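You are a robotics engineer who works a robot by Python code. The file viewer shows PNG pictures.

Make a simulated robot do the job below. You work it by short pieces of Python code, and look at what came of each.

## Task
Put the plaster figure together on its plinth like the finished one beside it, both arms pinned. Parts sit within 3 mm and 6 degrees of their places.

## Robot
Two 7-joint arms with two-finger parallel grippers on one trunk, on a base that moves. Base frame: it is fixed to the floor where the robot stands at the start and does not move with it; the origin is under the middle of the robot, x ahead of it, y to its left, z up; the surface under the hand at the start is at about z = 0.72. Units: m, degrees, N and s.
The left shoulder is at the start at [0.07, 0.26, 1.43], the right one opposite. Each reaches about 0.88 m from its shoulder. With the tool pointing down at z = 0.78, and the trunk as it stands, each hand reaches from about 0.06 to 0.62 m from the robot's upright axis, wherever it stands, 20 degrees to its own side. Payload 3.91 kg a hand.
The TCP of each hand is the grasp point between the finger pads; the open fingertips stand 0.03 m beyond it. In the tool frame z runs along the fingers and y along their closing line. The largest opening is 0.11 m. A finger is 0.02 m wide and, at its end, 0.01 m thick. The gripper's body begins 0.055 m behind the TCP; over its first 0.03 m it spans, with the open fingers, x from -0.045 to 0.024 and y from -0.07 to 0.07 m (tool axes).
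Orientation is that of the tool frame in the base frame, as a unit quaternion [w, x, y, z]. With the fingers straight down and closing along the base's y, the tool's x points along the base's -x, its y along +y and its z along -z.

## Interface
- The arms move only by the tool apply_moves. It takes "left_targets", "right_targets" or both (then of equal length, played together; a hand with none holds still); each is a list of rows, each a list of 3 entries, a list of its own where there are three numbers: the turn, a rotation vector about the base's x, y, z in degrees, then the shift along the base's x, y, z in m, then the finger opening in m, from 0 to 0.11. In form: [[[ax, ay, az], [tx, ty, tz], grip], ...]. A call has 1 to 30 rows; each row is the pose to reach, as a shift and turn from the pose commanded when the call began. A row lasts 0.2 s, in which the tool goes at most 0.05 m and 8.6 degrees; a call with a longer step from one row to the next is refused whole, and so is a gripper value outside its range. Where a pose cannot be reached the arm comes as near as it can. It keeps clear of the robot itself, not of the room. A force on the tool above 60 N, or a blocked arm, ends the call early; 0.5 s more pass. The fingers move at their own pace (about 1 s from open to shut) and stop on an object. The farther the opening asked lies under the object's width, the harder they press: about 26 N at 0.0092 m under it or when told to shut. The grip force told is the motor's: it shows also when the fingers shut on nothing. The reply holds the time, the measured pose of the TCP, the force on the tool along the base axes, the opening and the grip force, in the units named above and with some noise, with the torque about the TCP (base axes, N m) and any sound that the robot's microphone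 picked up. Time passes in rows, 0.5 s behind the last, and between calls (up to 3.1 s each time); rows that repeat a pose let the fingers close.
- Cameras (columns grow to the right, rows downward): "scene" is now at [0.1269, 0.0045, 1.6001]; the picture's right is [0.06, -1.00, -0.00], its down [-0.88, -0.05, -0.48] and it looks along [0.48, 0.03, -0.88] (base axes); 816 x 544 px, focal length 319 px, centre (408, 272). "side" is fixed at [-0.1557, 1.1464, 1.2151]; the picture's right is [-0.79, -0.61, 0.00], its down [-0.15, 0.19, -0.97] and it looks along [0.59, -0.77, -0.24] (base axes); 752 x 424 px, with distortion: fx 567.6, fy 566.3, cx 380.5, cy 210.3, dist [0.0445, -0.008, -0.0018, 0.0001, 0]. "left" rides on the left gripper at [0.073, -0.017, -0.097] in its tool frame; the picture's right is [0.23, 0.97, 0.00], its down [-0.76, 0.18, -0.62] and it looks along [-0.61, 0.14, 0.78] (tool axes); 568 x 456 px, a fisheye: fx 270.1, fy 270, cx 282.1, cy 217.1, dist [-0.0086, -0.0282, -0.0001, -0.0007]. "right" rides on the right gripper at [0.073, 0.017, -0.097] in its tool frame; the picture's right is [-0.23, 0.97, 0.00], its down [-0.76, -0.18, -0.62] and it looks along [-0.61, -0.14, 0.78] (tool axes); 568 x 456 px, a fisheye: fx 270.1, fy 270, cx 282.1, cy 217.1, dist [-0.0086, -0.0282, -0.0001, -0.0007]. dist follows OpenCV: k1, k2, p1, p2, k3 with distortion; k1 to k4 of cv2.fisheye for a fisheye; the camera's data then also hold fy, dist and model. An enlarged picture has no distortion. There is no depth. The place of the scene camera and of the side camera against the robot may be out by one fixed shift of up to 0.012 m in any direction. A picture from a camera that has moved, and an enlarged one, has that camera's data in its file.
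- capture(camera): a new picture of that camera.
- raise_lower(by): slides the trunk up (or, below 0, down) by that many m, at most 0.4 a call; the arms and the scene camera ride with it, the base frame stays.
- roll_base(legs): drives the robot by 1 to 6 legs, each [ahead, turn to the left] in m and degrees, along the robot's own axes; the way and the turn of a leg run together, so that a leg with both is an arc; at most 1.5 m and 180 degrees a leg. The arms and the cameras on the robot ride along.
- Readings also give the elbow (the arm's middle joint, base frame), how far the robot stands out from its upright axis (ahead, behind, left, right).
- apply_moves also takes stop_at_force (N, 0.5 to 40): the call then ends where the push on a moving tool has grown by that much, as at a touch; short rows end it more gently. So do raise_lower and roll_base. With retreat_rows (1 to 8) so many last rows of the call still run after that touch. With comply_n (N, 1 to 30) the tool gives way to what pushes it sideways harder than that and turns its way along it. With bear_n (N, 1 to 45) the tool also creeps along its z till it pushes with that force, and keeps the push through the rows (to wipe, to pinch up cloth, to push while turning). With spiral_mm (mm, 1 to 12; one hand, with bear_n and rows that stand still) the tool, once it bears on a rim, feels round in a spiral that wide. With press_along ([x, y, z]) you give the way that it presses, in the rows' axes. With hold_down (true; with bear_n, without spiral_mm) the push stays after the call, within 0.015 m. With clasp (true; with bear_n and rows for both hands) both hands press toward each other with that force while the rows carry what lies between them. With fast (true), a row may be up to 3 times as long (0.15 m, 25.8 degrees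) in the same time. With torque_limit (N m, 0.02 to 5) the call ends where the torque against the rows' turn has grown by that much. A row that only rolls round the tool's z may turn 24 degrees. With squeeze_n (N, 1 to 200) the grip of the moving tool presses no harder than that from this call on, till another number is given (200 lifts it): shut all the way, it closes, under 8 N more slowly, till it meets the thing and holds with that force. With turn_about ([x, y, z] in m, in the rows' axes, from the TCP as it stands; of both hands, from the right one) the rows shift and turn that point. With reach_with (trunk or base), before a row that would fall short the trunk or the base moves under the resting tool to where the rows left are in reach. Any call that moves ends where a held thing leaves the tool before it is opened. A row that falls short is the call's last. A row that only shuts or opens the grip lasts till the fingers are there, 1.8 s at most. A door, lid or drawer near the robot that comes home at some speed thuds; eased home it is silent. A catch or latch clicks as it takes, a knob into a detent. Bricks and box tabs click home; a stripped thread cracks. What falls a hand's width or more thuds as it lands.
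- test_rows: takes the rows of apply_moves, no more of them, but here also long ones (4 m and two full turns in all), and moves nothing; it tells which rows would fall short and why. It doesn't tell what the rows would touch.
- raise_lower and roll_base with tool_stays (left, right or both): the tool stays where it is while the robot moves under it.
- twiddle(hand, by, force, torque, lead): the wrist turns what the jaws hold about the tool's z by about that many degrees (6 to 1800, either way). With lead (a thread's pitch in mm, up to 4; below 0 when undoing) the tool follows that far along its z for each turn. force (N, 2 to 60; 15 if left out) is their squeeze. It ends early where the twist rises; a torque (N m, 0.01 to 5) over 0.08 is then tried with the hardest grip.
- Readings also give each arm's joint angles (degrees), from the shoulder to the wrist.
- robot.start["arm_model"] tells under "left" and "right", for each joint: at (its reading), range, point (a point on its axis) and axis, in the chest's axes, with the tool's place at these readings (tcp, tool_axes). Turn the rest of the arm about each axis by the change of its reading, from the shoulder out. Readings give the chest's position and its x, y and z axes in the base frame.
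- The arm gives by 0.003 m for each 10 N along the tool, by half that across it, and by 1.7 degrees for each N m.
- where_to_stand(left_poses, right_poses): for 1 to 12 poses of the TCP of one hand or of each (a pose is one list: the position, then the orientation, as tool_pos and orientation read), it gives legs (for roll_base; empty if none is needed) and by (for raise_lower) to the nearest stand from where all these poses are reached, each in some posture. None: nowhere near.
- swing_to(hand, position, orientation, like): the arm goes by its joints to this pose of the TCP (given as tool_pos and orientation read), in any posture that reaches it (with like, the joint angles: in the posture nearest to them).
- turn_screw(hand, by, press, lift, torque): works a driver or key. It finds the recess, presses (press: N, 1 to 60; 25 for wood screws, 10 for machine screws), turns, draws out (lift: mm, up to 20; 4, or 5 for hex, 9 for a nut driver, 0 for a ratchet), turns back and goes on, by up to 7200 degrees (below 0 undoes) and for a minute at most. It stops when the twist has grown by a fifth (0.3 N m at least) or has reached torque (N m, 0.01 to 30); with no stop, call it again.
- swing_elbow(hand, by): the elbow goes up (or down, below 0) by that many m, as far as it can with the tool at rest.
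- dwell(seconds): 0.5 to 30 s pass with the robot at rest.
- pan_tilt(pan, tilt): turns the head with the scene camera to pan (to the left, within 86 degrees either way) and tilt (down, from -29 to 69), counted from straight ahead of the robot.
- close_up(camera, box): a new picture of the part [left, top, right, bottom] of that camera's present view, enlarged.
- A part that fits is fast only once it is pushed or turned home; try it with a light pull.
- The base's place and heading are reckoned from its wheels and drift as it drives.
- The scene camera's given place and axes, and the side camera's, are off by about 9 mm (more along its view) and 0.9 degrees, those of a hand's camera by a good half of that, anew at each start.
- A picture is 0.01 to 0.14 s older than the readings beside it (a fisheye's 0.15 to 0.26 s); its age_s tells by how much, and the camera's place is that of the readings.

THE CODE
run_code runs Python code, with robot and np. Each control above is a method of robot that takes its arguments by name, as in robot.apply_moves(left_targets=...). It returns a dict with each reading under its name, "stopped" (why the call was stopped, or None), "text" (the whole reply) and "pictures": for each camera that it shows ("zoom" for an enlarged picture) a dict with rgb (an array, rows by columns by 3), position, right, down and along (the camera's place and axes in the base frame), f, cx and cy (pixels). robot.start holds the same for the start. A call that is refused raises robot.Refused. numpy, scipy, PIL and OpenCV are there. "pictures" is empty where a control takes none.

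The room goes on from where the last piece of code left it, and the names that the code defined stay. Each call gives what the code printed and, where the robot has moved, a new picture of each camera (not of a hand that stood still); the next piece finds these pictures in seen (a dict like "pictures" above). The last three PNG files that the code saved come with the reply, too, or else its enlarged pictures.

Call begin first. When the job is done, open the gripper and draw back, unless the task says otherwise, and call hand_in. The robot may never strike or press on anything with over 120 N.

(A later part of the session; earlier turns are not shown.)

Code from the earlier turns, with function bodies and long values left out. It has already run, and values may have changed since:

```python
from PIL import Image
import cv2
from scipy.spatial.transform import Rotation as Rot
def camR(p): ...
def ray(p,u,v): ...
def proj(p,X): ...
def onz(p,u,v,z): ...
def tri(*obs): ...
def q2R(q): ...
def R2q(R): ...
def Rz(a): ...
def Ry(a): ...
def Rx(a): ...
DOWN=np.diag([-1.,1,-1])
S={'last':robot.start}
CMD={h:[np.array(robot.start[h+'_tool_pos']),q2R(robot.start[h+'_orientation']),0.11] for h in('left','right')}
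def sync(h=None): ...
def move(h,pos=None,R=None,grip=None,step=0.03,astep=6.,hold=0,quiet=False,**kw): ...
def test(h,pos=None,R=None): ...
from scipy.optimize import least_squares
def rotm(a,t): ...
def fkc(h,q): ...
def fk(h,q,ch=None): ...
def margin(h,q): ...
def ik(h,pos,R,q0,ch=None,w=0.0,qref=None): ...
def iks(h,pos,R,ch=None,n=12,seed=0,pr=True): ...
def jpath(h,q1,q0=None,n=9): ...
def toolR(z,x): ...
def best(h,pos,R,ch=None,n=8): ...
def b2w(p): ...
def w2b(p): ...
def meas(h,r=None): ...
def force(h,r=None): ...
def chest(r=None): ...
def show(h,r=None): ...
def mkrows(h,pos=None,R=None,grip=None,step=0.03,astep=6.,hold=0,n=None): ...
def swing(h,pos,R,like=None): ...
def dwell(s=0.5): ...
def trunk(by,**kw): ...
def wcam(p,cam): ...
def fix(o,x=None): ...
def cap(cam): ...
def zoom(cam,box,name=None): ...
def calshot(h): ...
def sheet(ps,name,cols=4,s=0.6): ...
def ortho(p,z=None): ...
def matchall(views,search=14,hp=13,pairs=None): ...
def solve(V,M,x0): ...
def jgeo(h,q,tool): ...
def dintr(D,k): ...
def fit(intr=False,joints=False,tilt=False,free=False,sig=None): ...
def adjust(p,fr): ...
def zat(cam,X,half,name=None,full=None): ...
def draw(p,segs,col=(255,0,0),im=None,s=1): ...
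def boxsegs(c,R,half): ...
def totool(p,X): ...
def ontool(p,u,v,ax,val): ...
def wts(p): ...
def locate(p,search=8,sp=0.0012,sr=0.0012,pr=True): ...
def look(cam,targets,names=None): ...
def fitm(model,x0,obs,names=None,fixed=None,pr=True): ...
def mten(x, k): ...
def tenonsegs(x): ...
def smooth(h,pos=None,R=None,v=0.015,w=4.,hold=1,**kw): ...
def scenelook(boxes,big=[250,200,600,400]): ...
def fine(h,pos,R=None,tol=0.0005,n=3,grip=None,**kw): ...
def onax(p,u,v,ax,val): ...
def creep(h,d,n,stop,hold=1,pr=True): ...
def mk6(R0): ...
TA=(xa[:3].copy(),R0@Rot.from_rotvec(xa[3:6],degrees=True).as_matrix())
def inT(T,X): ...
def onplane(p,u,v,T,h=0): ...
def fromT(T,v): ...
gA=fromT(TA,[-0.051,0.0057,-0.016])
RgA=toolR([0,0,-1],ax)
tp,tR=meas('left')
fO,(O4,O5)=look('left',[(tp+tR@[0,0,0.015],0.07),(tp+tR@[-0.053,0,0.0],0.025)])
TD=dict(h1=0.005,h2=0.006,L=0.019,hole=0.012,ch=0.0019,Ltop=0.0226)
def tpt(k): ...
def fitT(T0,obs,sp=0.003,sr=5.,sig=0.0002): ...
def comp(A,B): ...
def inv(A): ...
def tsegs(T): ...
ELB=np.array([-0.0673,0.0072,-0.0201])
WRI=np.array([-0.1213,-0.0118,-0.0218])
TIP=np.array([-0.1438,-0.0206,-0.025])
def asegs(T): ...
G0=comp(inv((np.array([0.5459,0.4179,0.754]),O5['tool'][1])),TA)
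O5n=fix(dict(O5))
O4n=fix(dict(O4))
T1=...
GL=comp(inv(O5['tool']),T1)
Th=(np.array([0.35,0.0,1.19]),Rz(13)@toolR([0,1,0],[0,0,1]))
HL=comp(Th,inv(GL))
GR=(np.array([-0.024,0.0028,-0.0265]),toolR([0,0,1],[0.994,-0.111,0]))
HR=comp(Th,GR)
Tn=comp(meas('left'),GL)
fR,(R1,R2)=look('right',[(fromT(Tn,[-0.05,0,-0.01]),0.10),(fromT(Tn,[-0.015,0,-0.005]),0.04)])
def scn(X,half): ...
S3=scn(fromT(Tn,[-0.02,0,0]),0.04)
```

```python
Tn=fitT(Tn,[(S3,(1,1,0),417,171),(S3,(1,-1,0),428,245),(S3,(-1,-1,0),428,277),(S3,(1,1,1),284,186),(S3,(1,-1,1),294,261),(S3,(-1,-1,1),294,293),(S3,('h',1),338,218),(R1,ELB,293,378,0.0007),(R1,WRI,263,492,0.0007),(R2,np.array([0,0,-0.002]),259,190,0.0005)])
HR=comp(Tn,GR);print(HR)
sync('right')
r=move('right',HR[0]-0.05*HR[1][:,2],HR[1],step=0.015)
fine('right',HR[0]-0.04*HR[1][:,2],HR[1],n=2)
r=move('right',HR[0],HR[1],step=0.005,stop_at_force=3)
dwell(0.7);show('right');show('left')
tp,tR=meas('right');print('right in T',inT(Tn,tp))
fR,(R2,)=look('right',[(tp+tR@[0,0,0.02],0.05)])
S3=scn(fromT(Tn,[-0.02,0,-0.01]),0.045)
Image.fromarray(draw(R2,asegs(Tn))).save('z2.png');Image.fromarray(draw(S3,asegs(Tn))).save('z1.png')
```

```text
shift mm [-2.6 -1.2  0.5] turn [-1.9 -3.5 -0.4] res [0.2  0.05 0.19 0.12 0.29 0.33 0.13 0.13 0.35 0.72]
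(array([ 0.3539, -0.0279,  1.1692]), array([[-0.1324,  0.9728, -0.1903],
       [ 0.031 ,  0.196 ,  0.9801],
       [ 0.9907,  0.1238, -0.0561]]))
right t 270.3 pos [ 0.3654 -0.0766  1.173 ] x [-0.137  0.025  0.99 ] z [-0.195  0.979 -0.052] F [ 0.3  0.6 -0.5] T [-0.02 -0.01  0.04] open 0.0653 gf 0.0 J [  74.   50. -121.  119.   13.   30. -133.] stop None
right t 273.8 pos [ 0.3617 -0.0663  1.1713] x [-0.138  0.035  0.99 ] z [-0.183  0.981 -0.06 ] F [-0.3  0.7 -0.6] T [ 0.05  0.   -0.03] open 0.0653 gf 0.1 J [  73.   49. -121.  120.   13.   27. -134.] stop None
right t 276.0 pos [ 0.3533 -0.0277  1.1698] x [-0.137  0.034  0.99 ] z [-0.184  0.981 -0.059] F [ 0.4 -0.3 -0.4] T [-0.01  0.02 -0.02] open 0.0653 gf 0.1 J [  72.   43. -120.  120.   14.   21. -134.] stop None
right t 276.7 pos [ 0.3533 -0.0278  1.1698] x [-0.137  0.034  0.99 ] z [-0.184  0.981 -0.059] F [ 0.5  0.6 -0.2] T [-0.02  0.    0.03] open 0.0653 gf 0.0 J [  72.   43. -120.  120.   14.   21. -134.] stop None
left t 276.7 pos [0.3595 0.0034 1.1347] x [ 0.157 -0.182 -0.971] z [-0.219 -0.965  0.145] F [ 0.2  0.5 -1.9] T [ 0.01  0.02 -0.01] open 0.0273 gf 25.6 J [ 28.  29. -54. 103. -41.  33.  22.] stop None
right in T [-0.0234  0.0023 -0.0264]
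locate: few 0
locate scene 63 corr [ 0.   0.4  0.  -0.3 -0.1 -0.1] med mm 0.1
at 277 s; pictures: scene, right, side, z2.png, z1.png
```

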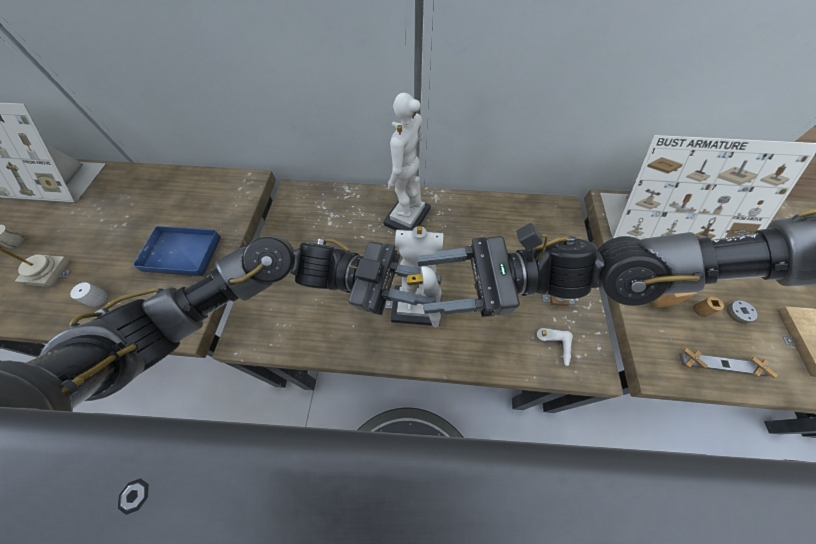

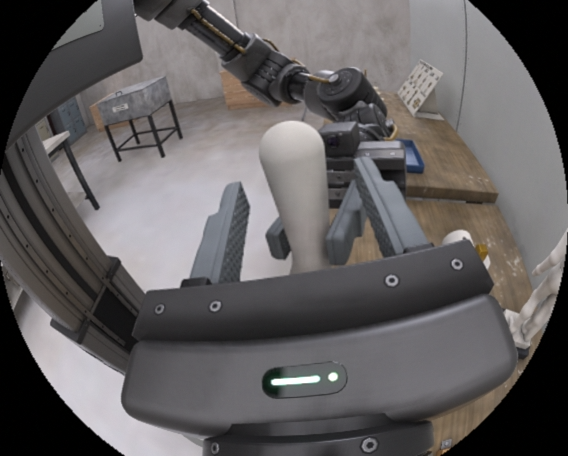

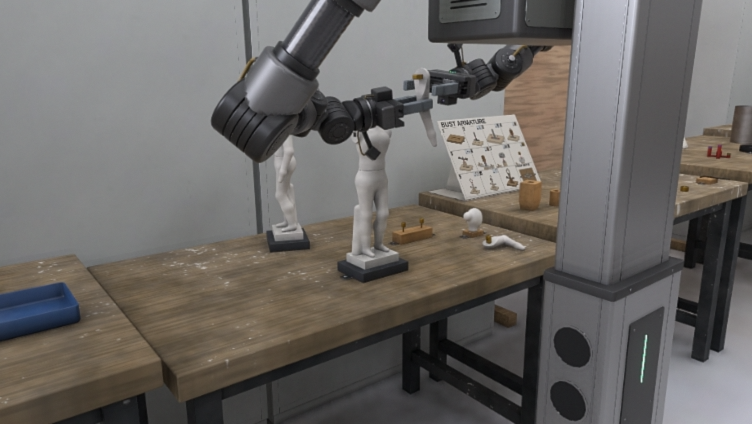

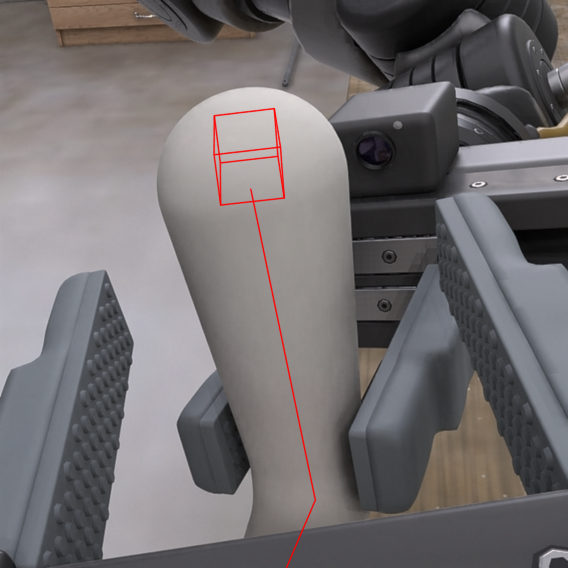

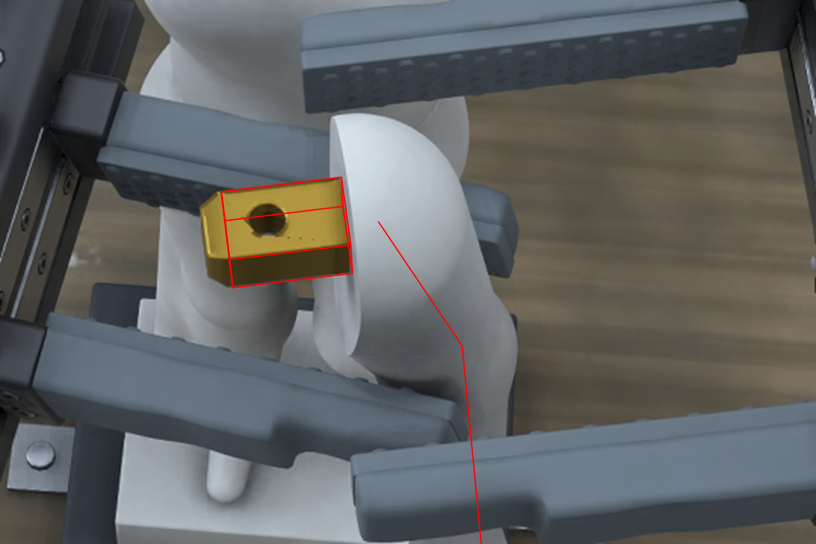

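```python
r=move('right',grip=0.04)
r=move('right',grip=0.031,hold=2);show('left')
r=move('right',grip=0.0,hold=3);dwell(0.6);show('right');show('left')
S3=scn(fromT(Tn,[-0.02,0,-0.01]),0.045)
Image.fromarray(draw(S3,asegs(Tn))).save('z1.png')
```

```text
right t 277.4 pos [ 0.3536 -0.0278  1.1696] x [-0.135  0.034  0.99 ] z [-0.186  0.981 -0.059] F [ 0.6  0.9 -1. ] T [-0.01 -0.    0.01] open 0.0402 gf 0.1 J [  72.   43. -120.  120.   14.   21. -134.] stop None
right t 278.6 pos [ 0.353  -0.028   1.1695] x [-0.138  0.035  0.99 ] z [-0.183  0.981 -0.06 ] F [-0.1 -0.2  0.4] T [ 0.01 -0.02  0.  ] open 0.032 gf 1.6 J [  72.   43. -120.  120.   14.   21. -134.] stop None
left t 278.6 pos [0.3594 0.0032 1.1347] x [ 0.157 -0.182 -0.971] z [-0.219 -0.965  0.145] F [-0.5  0.4 -1.1] T [ 0.05 -0.02  0.  ] open 0.0273 gf 26.1 J [ 28.  29. -54. 103. -41.  33.  22.] stop None
right t 279.8 pos [ 0.3532 -0.0279  1.1694] x [-0.134  0.033  0.99 ] z [-0.185  0.981 -0.057] F [-0.2  0.8  0.7] T [-0.02 -0.01 -0.02] open 0.0308 gf 23.7 J [  72.   43. -120.  120.   14.   21. -134.] stop None
right t 280.4 pos [ 0.3532 -0.0279  1.1694] x [-0.134  0.033  0.99 ] z [-0.185  0.981 -0.057] F [ 0.1  0.2 -0.1] T [-0.02  0.05  0.01] open 0.0308 gf 23.7 J [  72.   43. -120.  120.   14.   21. -134.] stop None
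left t 280.4 pos [0.3596 0.0033 1.1346] x [ 0.157 -0.182 -0.971] z [-0.219 -0.965  0.145] F [ 1.1 -1.  -1.5] T [ 0.06 -0.05 -0.01] open 0.0273 gf 25.8 J [ 28.  29. -54. 103. -41.  33.  22.] stop None
locate scene 63 corr [ 0.   0.3 -0.  -0.2 -0.2 -0.1] med mm 0.09
at 280 s; pictures: scene, right, side, z1.png
```

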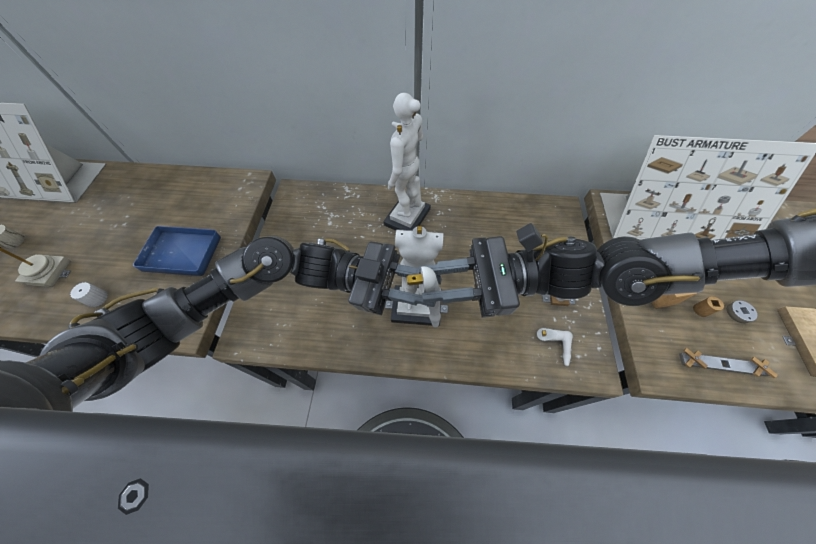

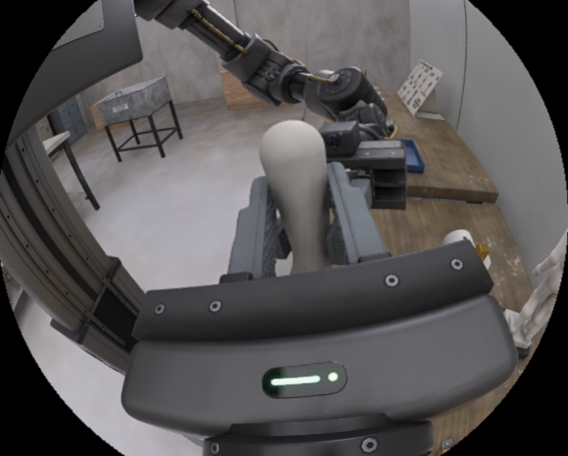

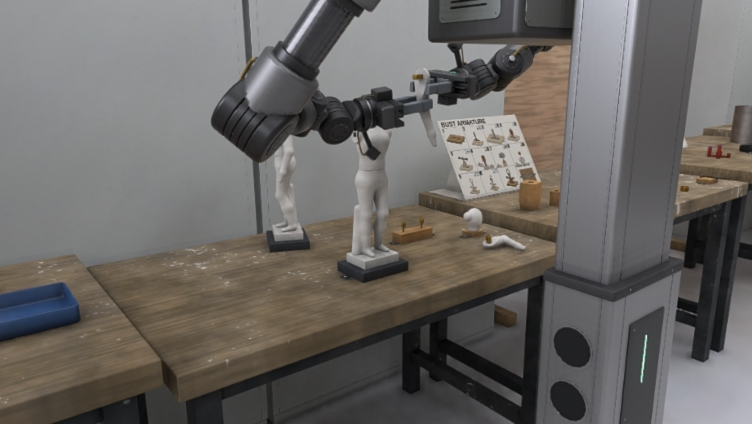

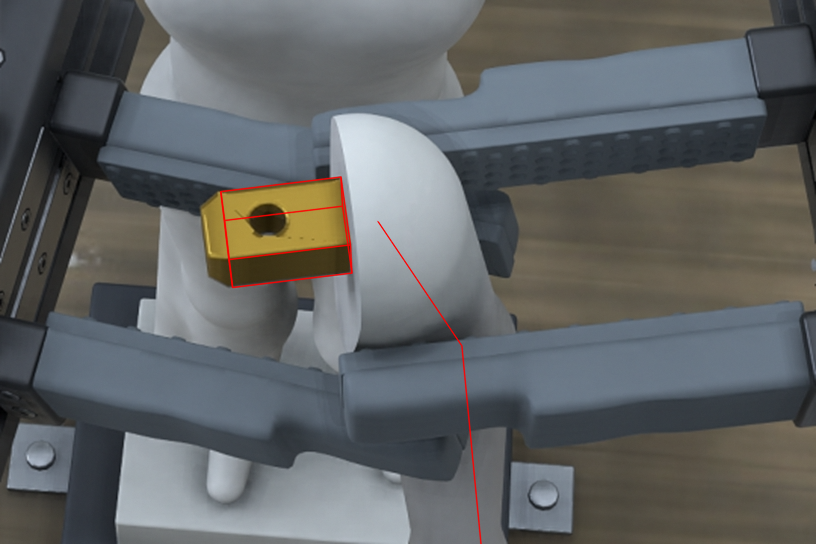

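```python
sync('left')
r=move('left',grip=0.06,hold=2)
pL,RL=CMD['left'][0].copy(),CMD['left'][1].copy()
r=move('left',pL-0.07*RL[:,2],step=0.01)
r=move('left',pL-0.07*RL[:,2]+[0,0,0.05],grip=0.11,step=0.02);dwell(1.0);show('right')
fU,(U1,U2)=look('left',[(fromT(Tn,[0,0,0.01]),0.025),(fromT(Tn,[-0.06,0,-0.01]),0.10)])
S3=scn(fromT(Tn,[0,0,0.005]),0.025);toolR1=meas('right')
Image.fromarray(draw(S3,asegs(Tn))).save('z1.png');sheet([U1,draw(U2,asegs(Tn))],'s.png',cols=2,s=1);Image.fromarray(S3['rgb']).save('z2.png')
```

```text
left t 281.6 pos [0.3598 0.0032 1.1345] x [ 0.157 -0.182 -0.971] z [-0.219 -0.965  0.145] F [-0.2 -0.1  0.9] T [-0.01 -0.01 -0.04] open 0.0604 gf 0.0 J [ 28.  29. -54. 103. -41.  33.  22.] stop None
left t 283.8 pos [0.3763 0.0701 1.1241] x [ 0.157 -0.181 -0.971] z [-0.222 -0.964  0.144] F [ 0.2 -0.1 -0.2] T [-0.   -0.02 -0.03] open 0.0604 gf 0.0 J [ 29.  36. -53. 100. -43.  43.  20.] stop None
left t 284.8 pos [0.3743 0.0709 1.1755] x [ 0.157 -0.187 -0.97 ] z [-0.217 -0.964  0.151] F [0.3 0.5 0. ] T [ 0.02 -0.01  0.03] open 0.11 gf 0.0 J [ 28.  37. -48. 108. -42.  39.  28.] stop None
right t 285.8 pos [ 0.354  -0.0286  1.1683] x [-0.137  0.034  0.99 ] z [-0.184  0.981 -0.059] F [ 0.2 -0.3 -0.6] T [ 0.01 -0.02  0.  ] open 0.0308 gf 23.1 J [  72.   43. -120.  120.   14.   21. -134.] stop None
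locate: few 0
locate scene 55 corr [ 0.4  0.1  0.2 -0.   0.4  0. ] med mm 0.08
at 286 s; pictures: scene, left, side, z1.png, s.png, z2.png
```

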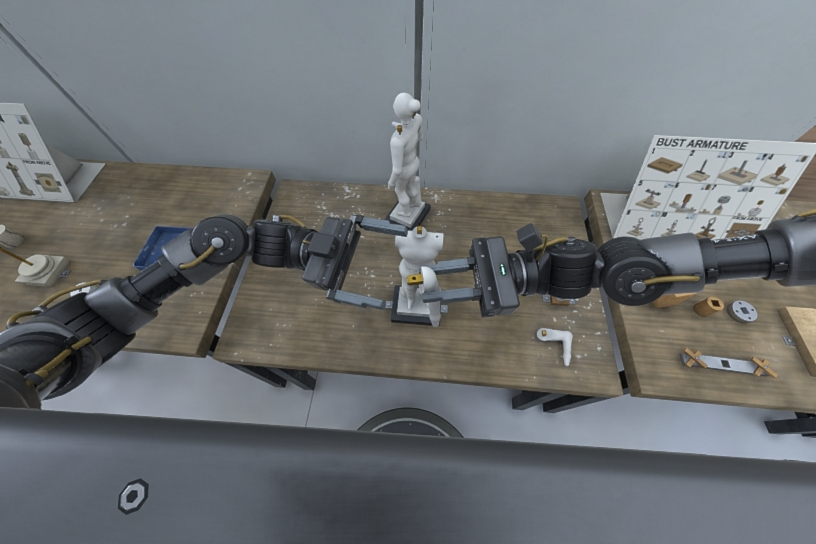

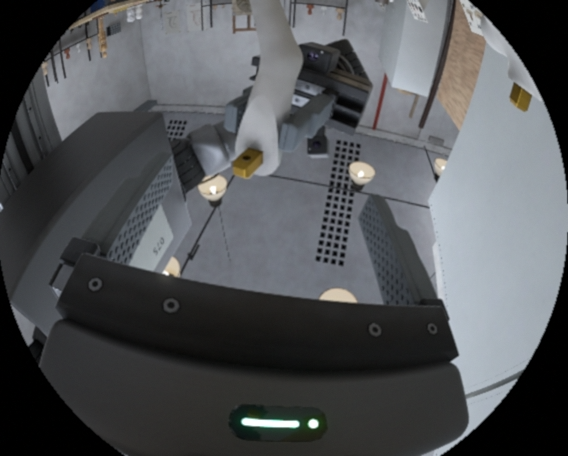

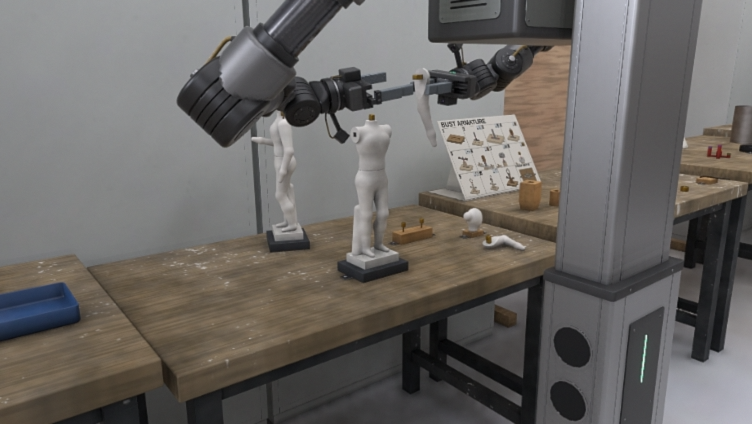

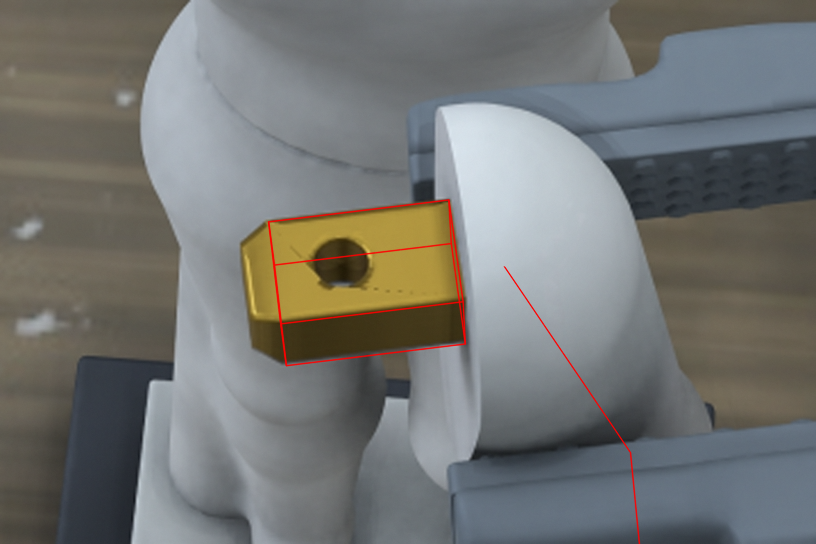

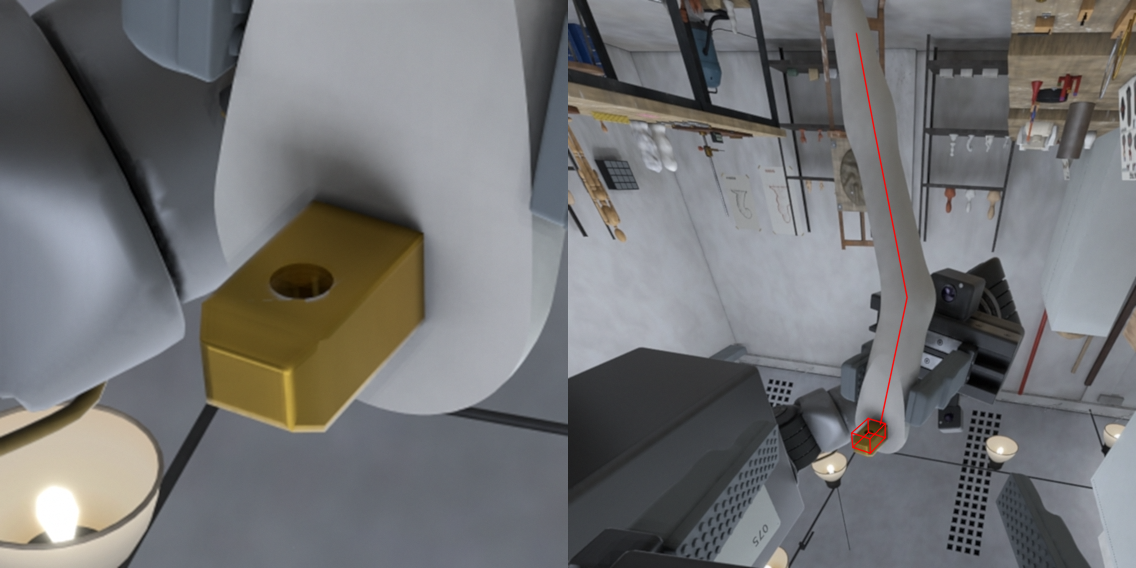

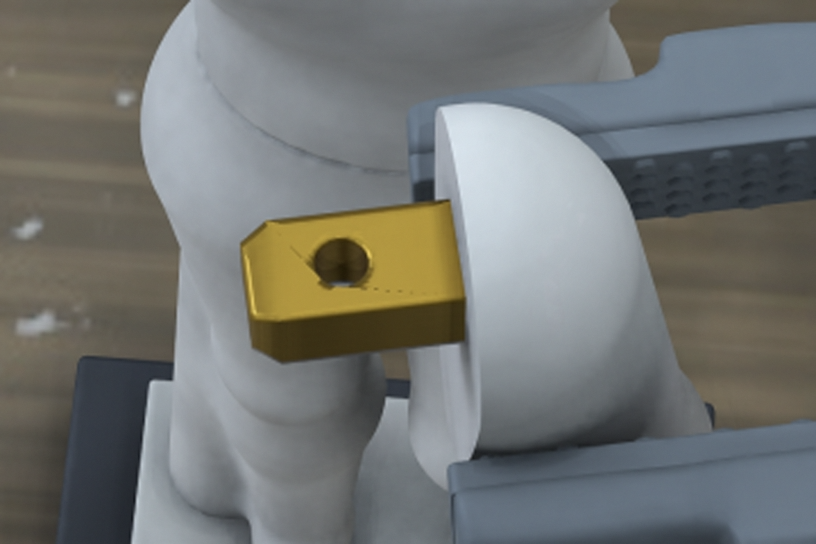

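```python
from scipy.spatial import ConvexHull
def brass(p,seed,thr=0.55):
    f=cv2.GaussianBlur(p['rgb'].astype(np.float32),(0,0),0.8)
    s=(f[...,0]-f[...,2])/(f[...,0]+6)
    m=cv2.morphologyEx((cv2.resize(s,None,fx=2,fy=2,interpolation=cv2.INTER_LINEAR)>thr).astype(np.uint8),cv2.MORPH_OPEN,np.ones((3,3),np.uint8))
    cs,_=cv2.findContours(m,cv2.RETR_EXTERNAL,cv2.CHAIN_APPROX_NONE)
    cs=[c for c in cs if cv2.contourArea(c)>300]
    c=max(cs,key=lambda c:cv2.pointPolygonTest(c,(float(seed[0]*2),float(seed[1]*2)),True))
    return (c[::6,0]+0.5)/2-0.5
def tverts(d):
    return np.array([[a*d['h1'],b*d['h2'],z] for a in(-1,1) for b in(-1,1) for z in(0,d['L'])]+[[a*(d['h1']-d['ch']),b*(d['h2']-d['ch']),d['Ltop']] for a in(-1,1) for b in(-1,1)])
def hulld(uv,pts):
    E=ConvexHull(uv).equations;return (pts@E[:,:2].T+E[:,2]).max(1)
def fitS(T0,views,d=None,dims=False,sp=0.003,sr=4.,so=0.0008,name='s.png'):
    d=dict(d or TD);C=[brass(p,proj(p,fromT(T0,[0,0,d['L']/2]))[0]) for p in views];n=len(views)
    sc=[np.linalg.norm(T0[0]-p['position'])/p['f']*float((T0[0]-p['position'])@p['along']/np.linalg.norm(T0[0]-p['position']))**1.5 for p in views]
    keys=['h1','h2','L','ch','Ltop']
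    def un(x):
        dd=dict(d)
        for i,k in enumerate(keys): dd[k]=d[k]+x[6+i]
        return (T0[0]+x[:3],T0[1]@Rot.from_rotvec(x[3:6],degrees=True).as_matrix()),dd
    def res(x,c):
        T,dd=un(x);Vw=tverts(dd)@T[1].T+T[0];out=[]
        for i,p in enumerate(views):
            e=(hulld(proj(p,Vw+x[11+3*i:14+3*i]),C[i])*sc[i]-x[-1])/c
            out.append(np.sign(e)*np.sqrt(np.log1p(e*e))*(c/0.00015)*np.sqrt(60/len(e)))
        return np.r_[np.concatenate(out),x[:3]/sp,x[3:6]/sr,x[6:11]/(0.001 if dims else 1e-6),x[11:-1]/so,x[-1]/0.0001]
    x=np.zeros(12+3*n)
    for c in(0.001,0.0003,0.00012): x=least_squares(res,x,args=(c,),x_scale=np.r_[[.001]*3,[1]*3,[.001]*(6+3*n)]).x
    T,dd=un(x);Vw=tverts(dd)@T[1].T+T[0];ims=[]
    for i,p in enumerate(views):
        uv=proj(p,Vw+x[11+3*i:14+3*i]);e=hulld(uv,C[i])*sc[i]*1000;im=p['rgb'].copy()
        cv2.polylines(im,[np.round(uv[ConvexHull(uv).vertices]*16).astype(np.int32)],True,(255,0,0),1,cv2.LINE_AA,4)
        for q in C[i]: cv2.circle(im,(int(round(q[0])),int(round(q[1]))),1,(0,80,255),-1)
        ims.append(im);print('  view',p['cam'],'med mm',round(np.median(np.abs(e)),3),'offset',np.round(x[11+3*i:14+3*i]*1000,1))
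    print('shift',np.round(x[:3]*1000,1),'turn',np.round(x[3:6],1),{k:round(v*1000,2) for k,v in dd.items()} if dims else '')
    if name: sheet(ims,name,cols=2,s=1)
    return T,dd,[x[11+3*i:14+3*i] for i in range(n)]
Tn2,dd,_=fitS(Tn,[U1,S3],dims=True)
print(Tn2)
```

```text
view left med mm 0.099 offset [0.7 0.1 0.4]
  view scene med mm 0.047 offset [-0.6 -0.1 -0.4]
shift [ 1.2  0.3 -0. ] turn [1.7 2.8 1.5] {'h1': np.float64(4.75), 'h2': np.float64(5.57), 'L': np.float64(19.19), 'hole': 12.0, 'ch': np.float64(1.09), 'Ltop': np.float64(21.79)}
(array([ 0.3467, -0.0008,  1.1916]), array([[ 0.0118,  0.9755, -0.2196],
       [ 0.0094,  0.2195,  0.9756],
       [ 0.9999, -0.0136, -0.0066]]))
at 286 s; pictures: s.png
```

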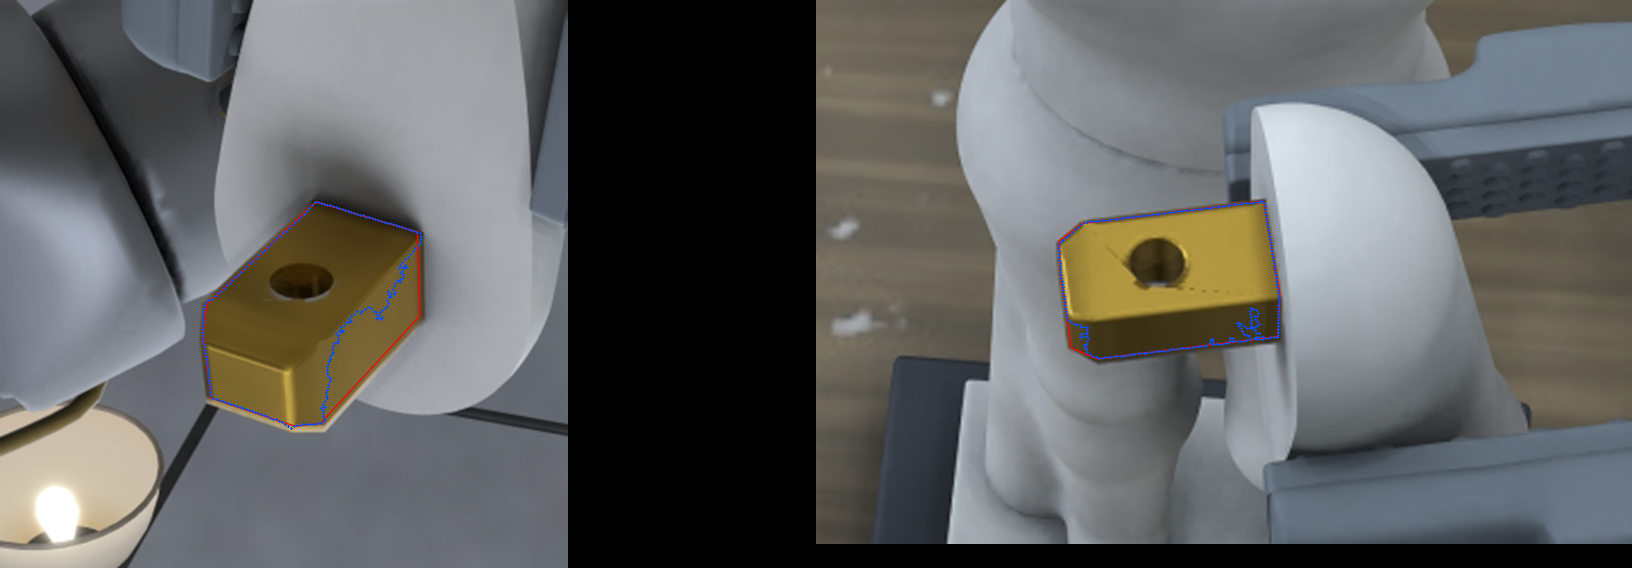

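```python
brass.__defaults__=(0.3,)
Tn2,dd,_=fitS(Tn,[U1,S3],dims=True);print(Tn2)
TD.update(h1=0.005,h2=0.006,L=0.019,ch=0.0013,Ltop=0.022)
def fitP(T0,obs,so=0.001,sig=0.00012):
    views=[];[views.append(o[0]) for o in obs if not any(o[0] is v for v in views)]
    def mkT(x): return (T0[0]+x[:3],T0[1]@Rot.from_rotvec(x[3:6],degrees=True).as_matrix())
    def res(x):
        T=mkT(x);out=[]
        for ob in obs:
            p,k,u,v=ob[:4];i=[j for j,w in enumerate(views) if w is p][0]
            o,d=ray(p,u,v);e=fromT(T,tpt(k))+x[6+3*i:9+3*i]-o;out+=list((e-d*(e@d))/(ob[4] if len(ob)>4 else sig))
        return np.r_[out,x[:3]/0.004,x[3:6]/5,x[6:]/so]
    s=least_squares(res,np.zeros(6+3*len(views)),x_scale=[.001]*3+[1]*3+[.001]*3*len(views))
    print('shift',np.round(s.x[:3]*1000,1),'turn',np.round(s.x[3:6],1),'off',np.round(s.x[6:]*1000,1),'res',np.round(np.linalg.norm(s.fun[:3*len(obs)].reshape(-1,3),axis=1)*sig*1000,2))
    return mkT(s.x)
Tn3=fitP(Tn,[(U1,(-1,-1,0),317,200),(U1,(-1,1,0),424,234),(U1,(1,1,0),424,318),(U1,(-1,-1,1),203,297),(U1,(-1,1,1),320,338),(U1,(1,1,1),324,431),(U1,('t',-1,-1),201,344),(U1,('t',-1,1),288,369),(U1,('t',1,1),293,430),(U1,('t',1,-1),208,403),(U1,('h',-1),301,281),
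(S3,(1,1,0),449,199),(S3,(1,-1,0),464,298),(S3,(-1,-1,0),465,342),(S3,(1,1,1),270,220),(S3,(1,-1,1),282,321),(S3,(-1,-1,1),284,363),(S3,('t',1,1),241,244),(S3,('t',1,-1),250,319),(S3,('t',-1,-1),252,348),(S3,('h',1),342,263)]);print(Tn3)
```

```text
view left med mm 0.025 offset [0.7 0.8 0.5]
  view scene med mm 0.027 offset [-0.6 -0.7 -0.6]
shift [ 1.7  0.8 -1. ] turn [1.5 2.9 0.8] {'h1': np.float64(4.88), 'h2': np.float64(5.82), 'L': np.float64(19.38), 'hole': 12.0, 'ch': np.float64(1.24), 'Ltop': np.float64(22.22)}
(array([ 0.3472, -0.0003,  1.1907]), array([[ 0.0011,  0.9762, -0.2169],
       [ 0.0067,  0.2169,  0.9762],
       [ 1.    , -0.0025, -0.0063]]))
shift [ 1.4  0.7 -0.3] turn [1.9 3.4 0.5] off [ 1.   0.5  0.3 -0.9 -0.5 -0.3] res [0.4  0.11 0.27 0.45 0.29 0.17 0.72 0.23 0.33 0.14 0.09 0.21 0.15 0.33 0.24 0.15 0.15 0.41 0.32 0.39 0.11]
(array([ 0.3469, -0.0004,  1.1913]), array([[-0.0033,  0.9748, -0.2232],
       [-0.0046,  0.2232,  0.9748],
       [ 1.    ,  0.0042,  0.0037]]))
at 286 s; pictures: s.png
```

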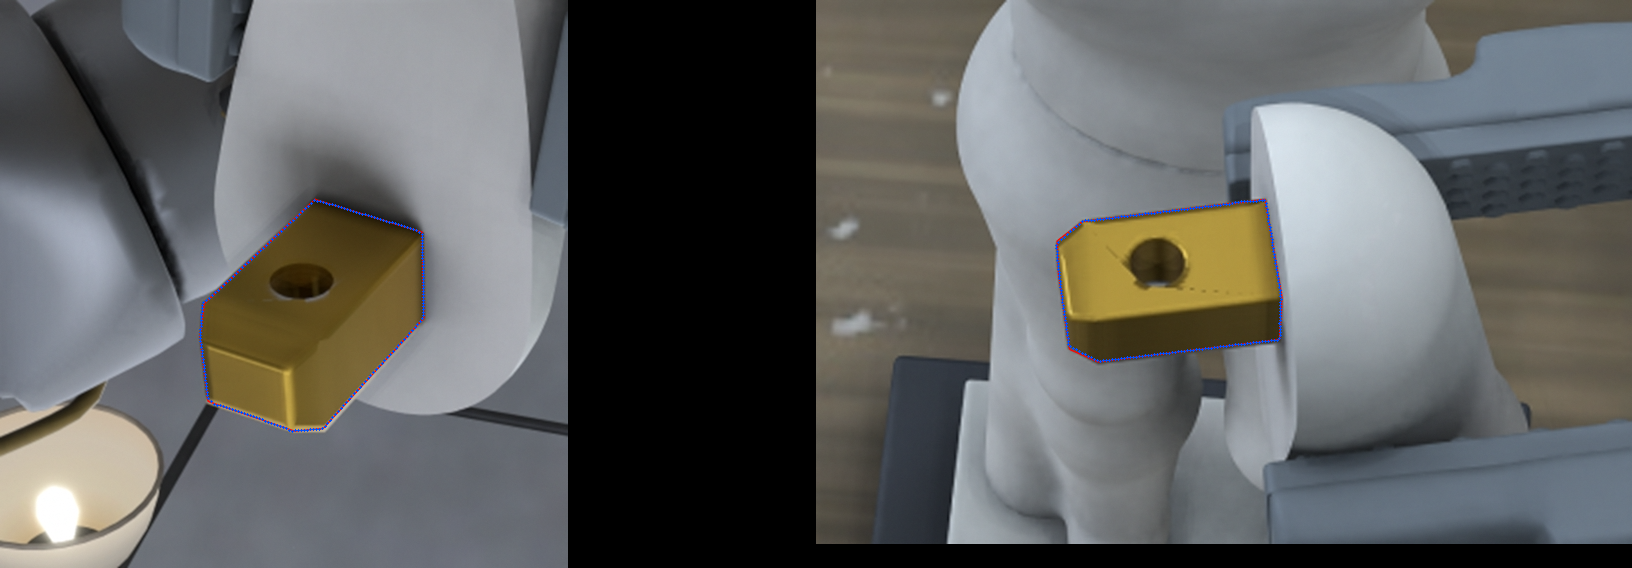

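```python
TD.update(h1=0.0049,h2=0.00585,L=0.0194,ch=0.00124,Ltop=0.0222)
GT=comp(inv(toolR1),Tn2);print(GT)
SK=(np.array([0.5014,-0.0342,1.0604]),Rz(-0.3)@toolR([0,1,0],[0,0,1]))
def toolfor(T,back=0,G=None): return comp((fromT(T,[0,0,-back]),T[1]),inv(G or GT))
sync()
w=toolfor(SK,0.10);print(w,best('right',*w))
r=smooth('right',[0.38,-0.14,1.16],v=0.025)
test('right',*w)
r=smooth('right',*w,v=0.025)
r=move('left',[0.40,0.16,1.20],None)
test('left',[0.46,0.10,1.19],Rz(-90)@DOWN)
r=move('left',[0.46,0.10,1.19],Rz(-90)@DOWN,astep=8)
test('left',[0.5,0.013,1.18],Rz(-180)@DOWN)
```

```text
(array([0.024 , 0.0017, 0.0276]), array([[ 0.9901, -0.1286,  0.0567],
       [ 0.1302,  0.9912, -0.0258],
       [-0.0529,  0.033 ,  0.9981]]))
(array([ 0.5012, -0.1631,  1.0378]), array([[-0.1283,  0.991 ,  0.0382],
       [ 0.0574, -0.031 ,  0.9979],
       [ 0.9901,  0.1302, -0.0529]])) (41, [52.0, 45.0, -102.0, 78.0, 15.0, 52.0, -131.0])
right t 287.7 pos [ 0.381  -0.1393  1.1593] x [-0.138  0.035  0.99 ] z [-0.187  0.98  -0.06 ] F [ 0.2  0.8 -0.3] T [0.02 0.01 0.  ] open 0.0308 gf 23.4 J [  76.   56. -124.  114.   12.   40. -134.] stop None
every row is in reach
right t 290.2 pos [ 0.5019 -0.1629  1.0376] x [-0.124  0.052  0.991] z [ 0.037  0.998 -0.048] F [0.9 0.1 0.3] T [-0.01 -0.    0.04] open 0.0308 gf 23.5 J [  56.   44. -111.   78.   25.   51. -125.] stop None
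left t 291.4 pos [0.4012 0.1591 1.2003] x [ 0.157 -0.187 -0.97 ] z [-0.217 -0.964  0.151] F [0.5 0.9 0.6] T [ 0.03 -0.02  0.  ] open 0.11 gf 0.1 J [ 31.  46. -43. 105. -45.  52.  30.] stop None
every row is in reach
left t 294.7 pos [0.4611 0.1001 1.1907] x [-0.005  1.     0.001] z [-0.002  0.001 -1.   ] F [-0.3  0.2  0.1] T [-0.02 -0.01  0.02] open 0.11 gf 0.1 J [ 98.  13. -96. 109. -84.   7.  94.] stop None
every row is in reach
at 295 s; pictures: scene, right, left, side
```

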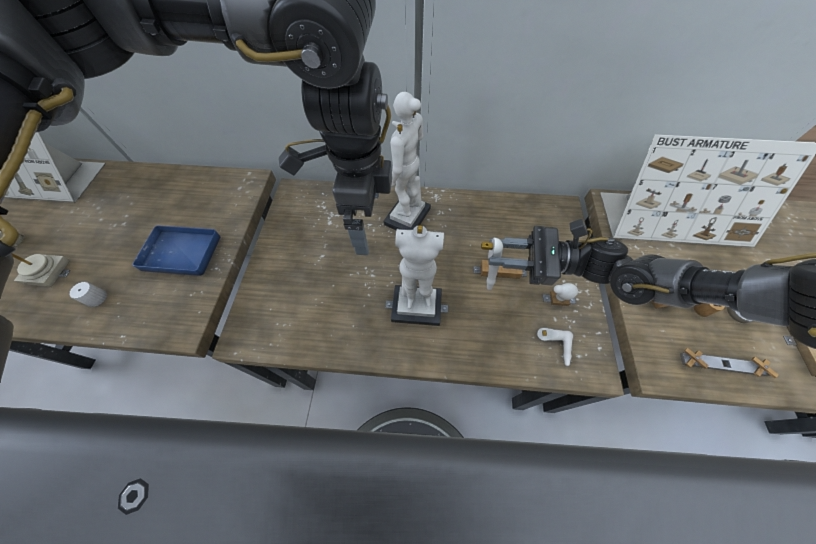

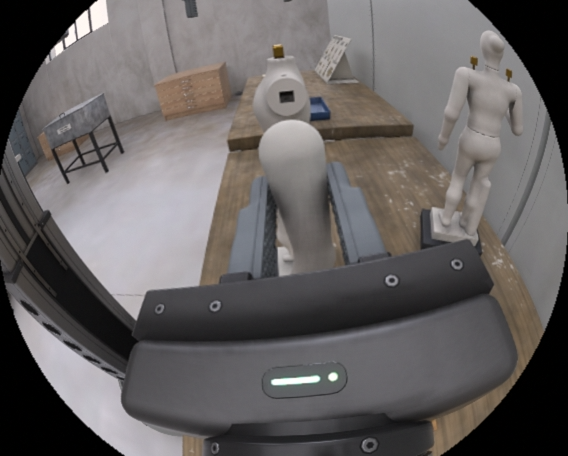

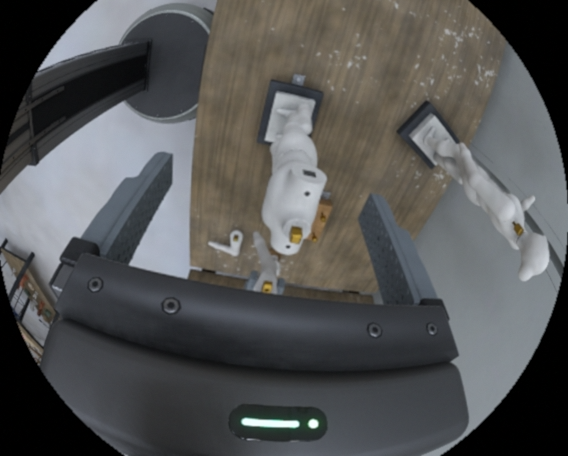

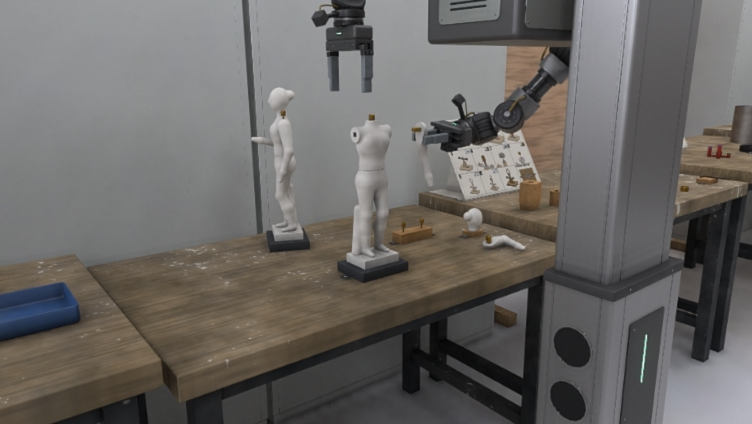

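```python
def elbow(h,by):
    r=robot.swing_elbow(hand=h,by=by);S['last']=r;dwell();sync(h);show(h);return r
elbow('left',0.04)
r=move('left',[0.5,0.013,1.18],Rz(-180)@DOWN,astep=8,grip=0.04)
r=move('left',[0.5,0.013,1.18],Rz(-270.3)@DOWN,astep=8)
Rn=Rz(-270.3)@DOWN
fine('left',[0.5,0.012,1.155],Rn,n=2)
fV,(V1,V2)=look('left',[([0.5,0.013,1.10],0.025),([0.5,-0.02,1.075],0.05)])
NK=(np.array([0.5,0.013,1.093]),Rz(-0.3));ND=dict(h1=0.0049,h2=0.0049,L=0.0135,ch=0.00124,Ltop=0.0163)
S3=scn([0.5,0.013,1.10],0.025)
NK,dd,off=fitS(NK,[V1,S3],ND,dims=True,sr=1.0);print(NK)
Image.fromarray(V2['rgb']).save('z1.png')
```

```text
left t 296.2 pos [0.4615 0.0989 1.1881] x [-0.001  1.    -0.   ] z [-0.003 -0.    -1.   ] F [-0.1 -1.1 -0.6] T [-0.01 -0.02 -0.01] open 0.11 gf 0.0 J [ 104.   12. -105.  110.  -74.    9.   95.] stop None
left t 299.2 pos [0.4996 0.0142 1.1815] x [1.    0.003 0.001] z [ 0.001 -0.006 -1.   ] F [ 1.  -0.7 -0.4] T [-0.04  0.01  0.01] open 0.0399 gf 0.0 J [ 109.   -3. -116.   92.  -62.   18.    4.] stop None
left t 302.2 pos [0.5002 0.0133 1.1829] x [-0.008 -1.     0.002] z [-0.001 -0.002 -1.   ] F [ 0.3 -0.2 -0.3] T [-0.01 -0.01 -0.01] open 0.0399 gf 0.1 J [ 116.   -7. -127.   94.  -48.   23.  -81.] stop None
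left t 305.9 pos [0.5011 0.0134 1.1569] x [-0.005 -1.     0.   ] z [-0.003 -0.    -1.   ] F [ 0.3  0.2 -0.2] T [-0.02  0.01 -0.01] open 0.0399 gf 0.0 J [ 111.   -6. -126.   92.  -51.   20.  -83.] stop None
locate left 23 corr [-1.  -0.  -0.4  0.2  0.5 -0.3] med mm 0.11
locate scene 100 corr [ 0.3 -0.3  0.1  0.3  0.2  0.1] med mm 0.1
Traceback (most recent call last):
  File "code61", line 12, in <module>
    NK,dd,off=fitS(NK,[V1,S3],ND,dims=True,sr=1.0);print(NK)
              ~~~~^^^^^^^^^^^^^^^^^^^^^^^^^^^^^^^^
  File "code58", line 16, in fitS
    d=dict(d or TD);C=[brass(p,proj(p,fromT(T0,[0,0,d['L']/2]))[0]) for p in views];n=len(views)
                       ~~~~~^^^^^^^^^^^^^^^^^^^^^^^^^^^^^^^^^^^^^^^
  File "code58", line 9, in brass
    c=max(cs,key=lambda c:cv2.pointPolygonTest(c,(float(seed[0]*2),float(seed[1]*2)),True))
ValueError: max() iterable argument is empty
at 306 s; pictures: scene, left, side, 419_zoom.png, 420_zoom.png, 422_zoom.png
```

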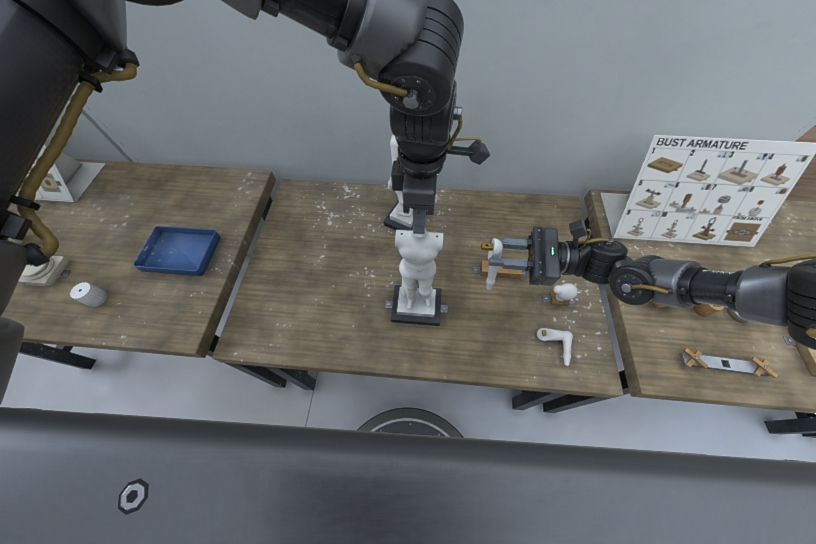

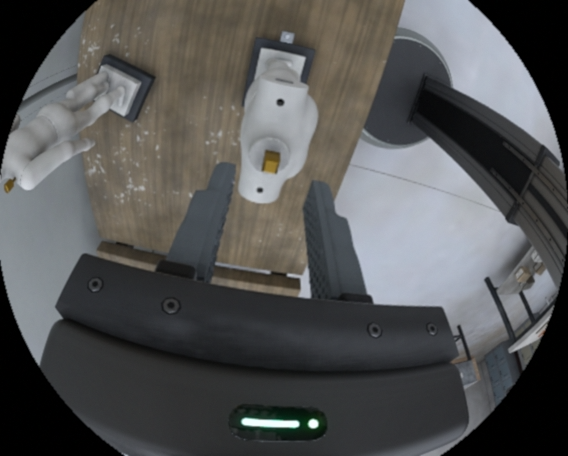

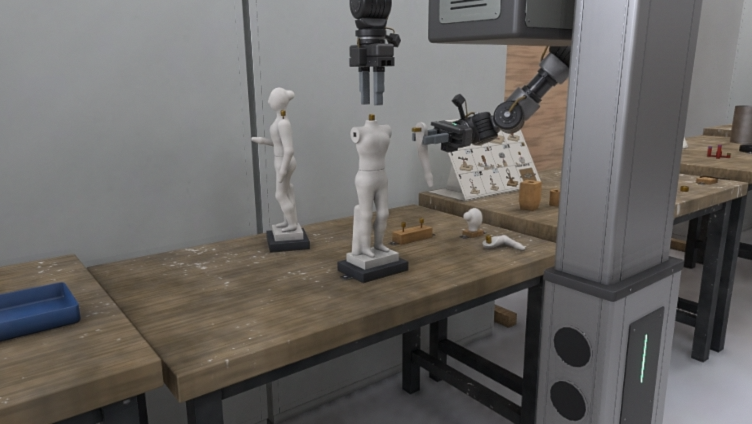

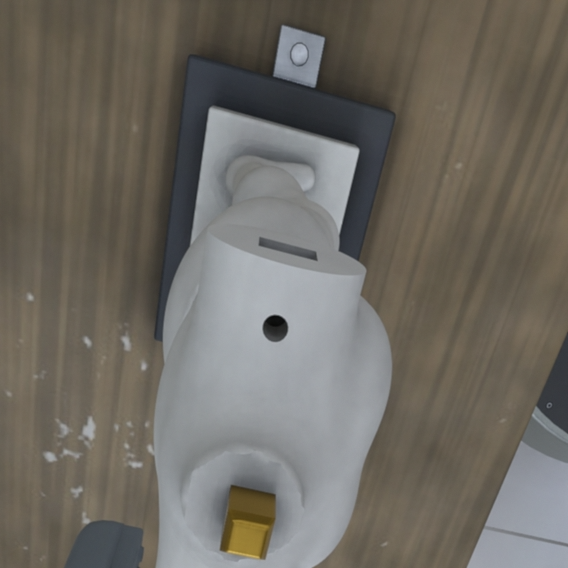

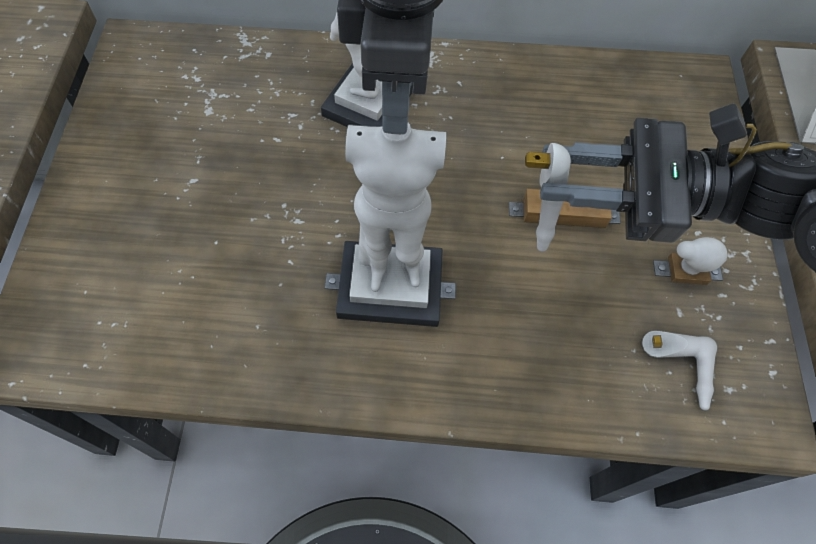

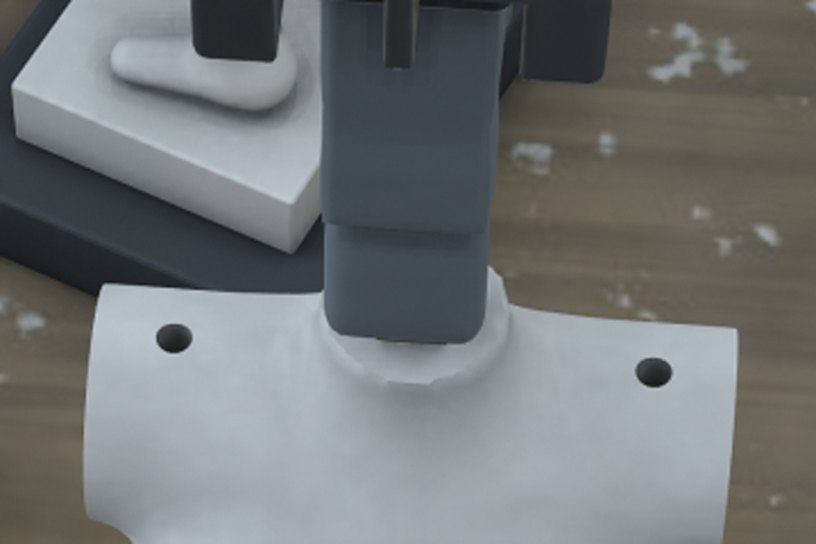

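```python
NK,dd,off=fitS(NK,[V1],ND,sr=1.0,sp=0.001,so=1e-5);print(NK)
print('holes',[onz(S3,u,v,1.0795) for u,v in[(174,338),(654,372)]],onz(V2,275,328,1.0795))
tgt=np.array([NK[0][0]+0.0004-fV['fr'][0],NK[0][1]-0.0012-fV['fr'][1],1.1225]);print(tgt)
r=move('left',[tgt[0],tgt[1],1.135],Rn,grip=0.024,step=0.006)
r=move('left',tgt,Rn,step=0.004,stop_at_force=3)
fine('left',tgt,Rn,n=2,stop_at_force=3)
fV,(V1,)=look('left',[([0.5,0.013,1.10],0.025)])
Image.fromarray(V1['rgb']).save('z1.png')
```

```text
view left med mm 0.209 offset [-0.  0. -0.]
shift [-0.1  0.4 -0.8] turn [ 3.   0.9 -0.1] 
(array([0.4999, 0.0134, 1.0922]), array([[ 0.9999,  0.0073,  0.0145],
       [-0.0065,  0.9986, -0.0522],
       [-0.0149,  0.0521,  0.9985]]))
holes [array([0.5021, 0.047 , 1.0795]), array([ 0.5018, -0.0228,  1.0795])] [ 0.502  -0.0216  1.0795]
[0.5014 0.0122 1.1225]
left t 307.0 pos [0.4992 0.0119 1.1344] x [-0.006 -1.     0.001] z [ 0.002 -0.001 -1.   ] F [ 0.7 -0.4 -0.4] T [-0.01  0.01 -0.05] open 0.024 gf 0.0 J [ 109.   -7. -127.   91.  -50.   18.  -83.] stop None
left t 308.3 pos [0.4993 0.0115 1.1226] x [-0.006 -1.     0.002] z [ 0.003 -0.002 -1.   ] F [-0.3 -0.3 -0.5] T [ 0.01 -0.01  0.  ] open 0.024 gf 0.1 J [ 107.   -7. -126.   90.  -52.   16.  -84.] stop None
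left t 310.8 pos [0.5017 0.0116 1.122 ] x [-0.006 -1.     0.001] z [ 0.002 -0.001 -1.   ] F [-0.6 -0.6  0.7] T [0.   0.02 0.03] open 0.024 gf 0.1 J [ 106.   -7. -126.   90.  -52.   16.  -85.] stop None
locate left 25 corr [-1.2  0.3  0.2  0.6  0.8 -0.3] med mm 0.1
at 311 s; pictures: scene, left, side, s.png, z1.png
```

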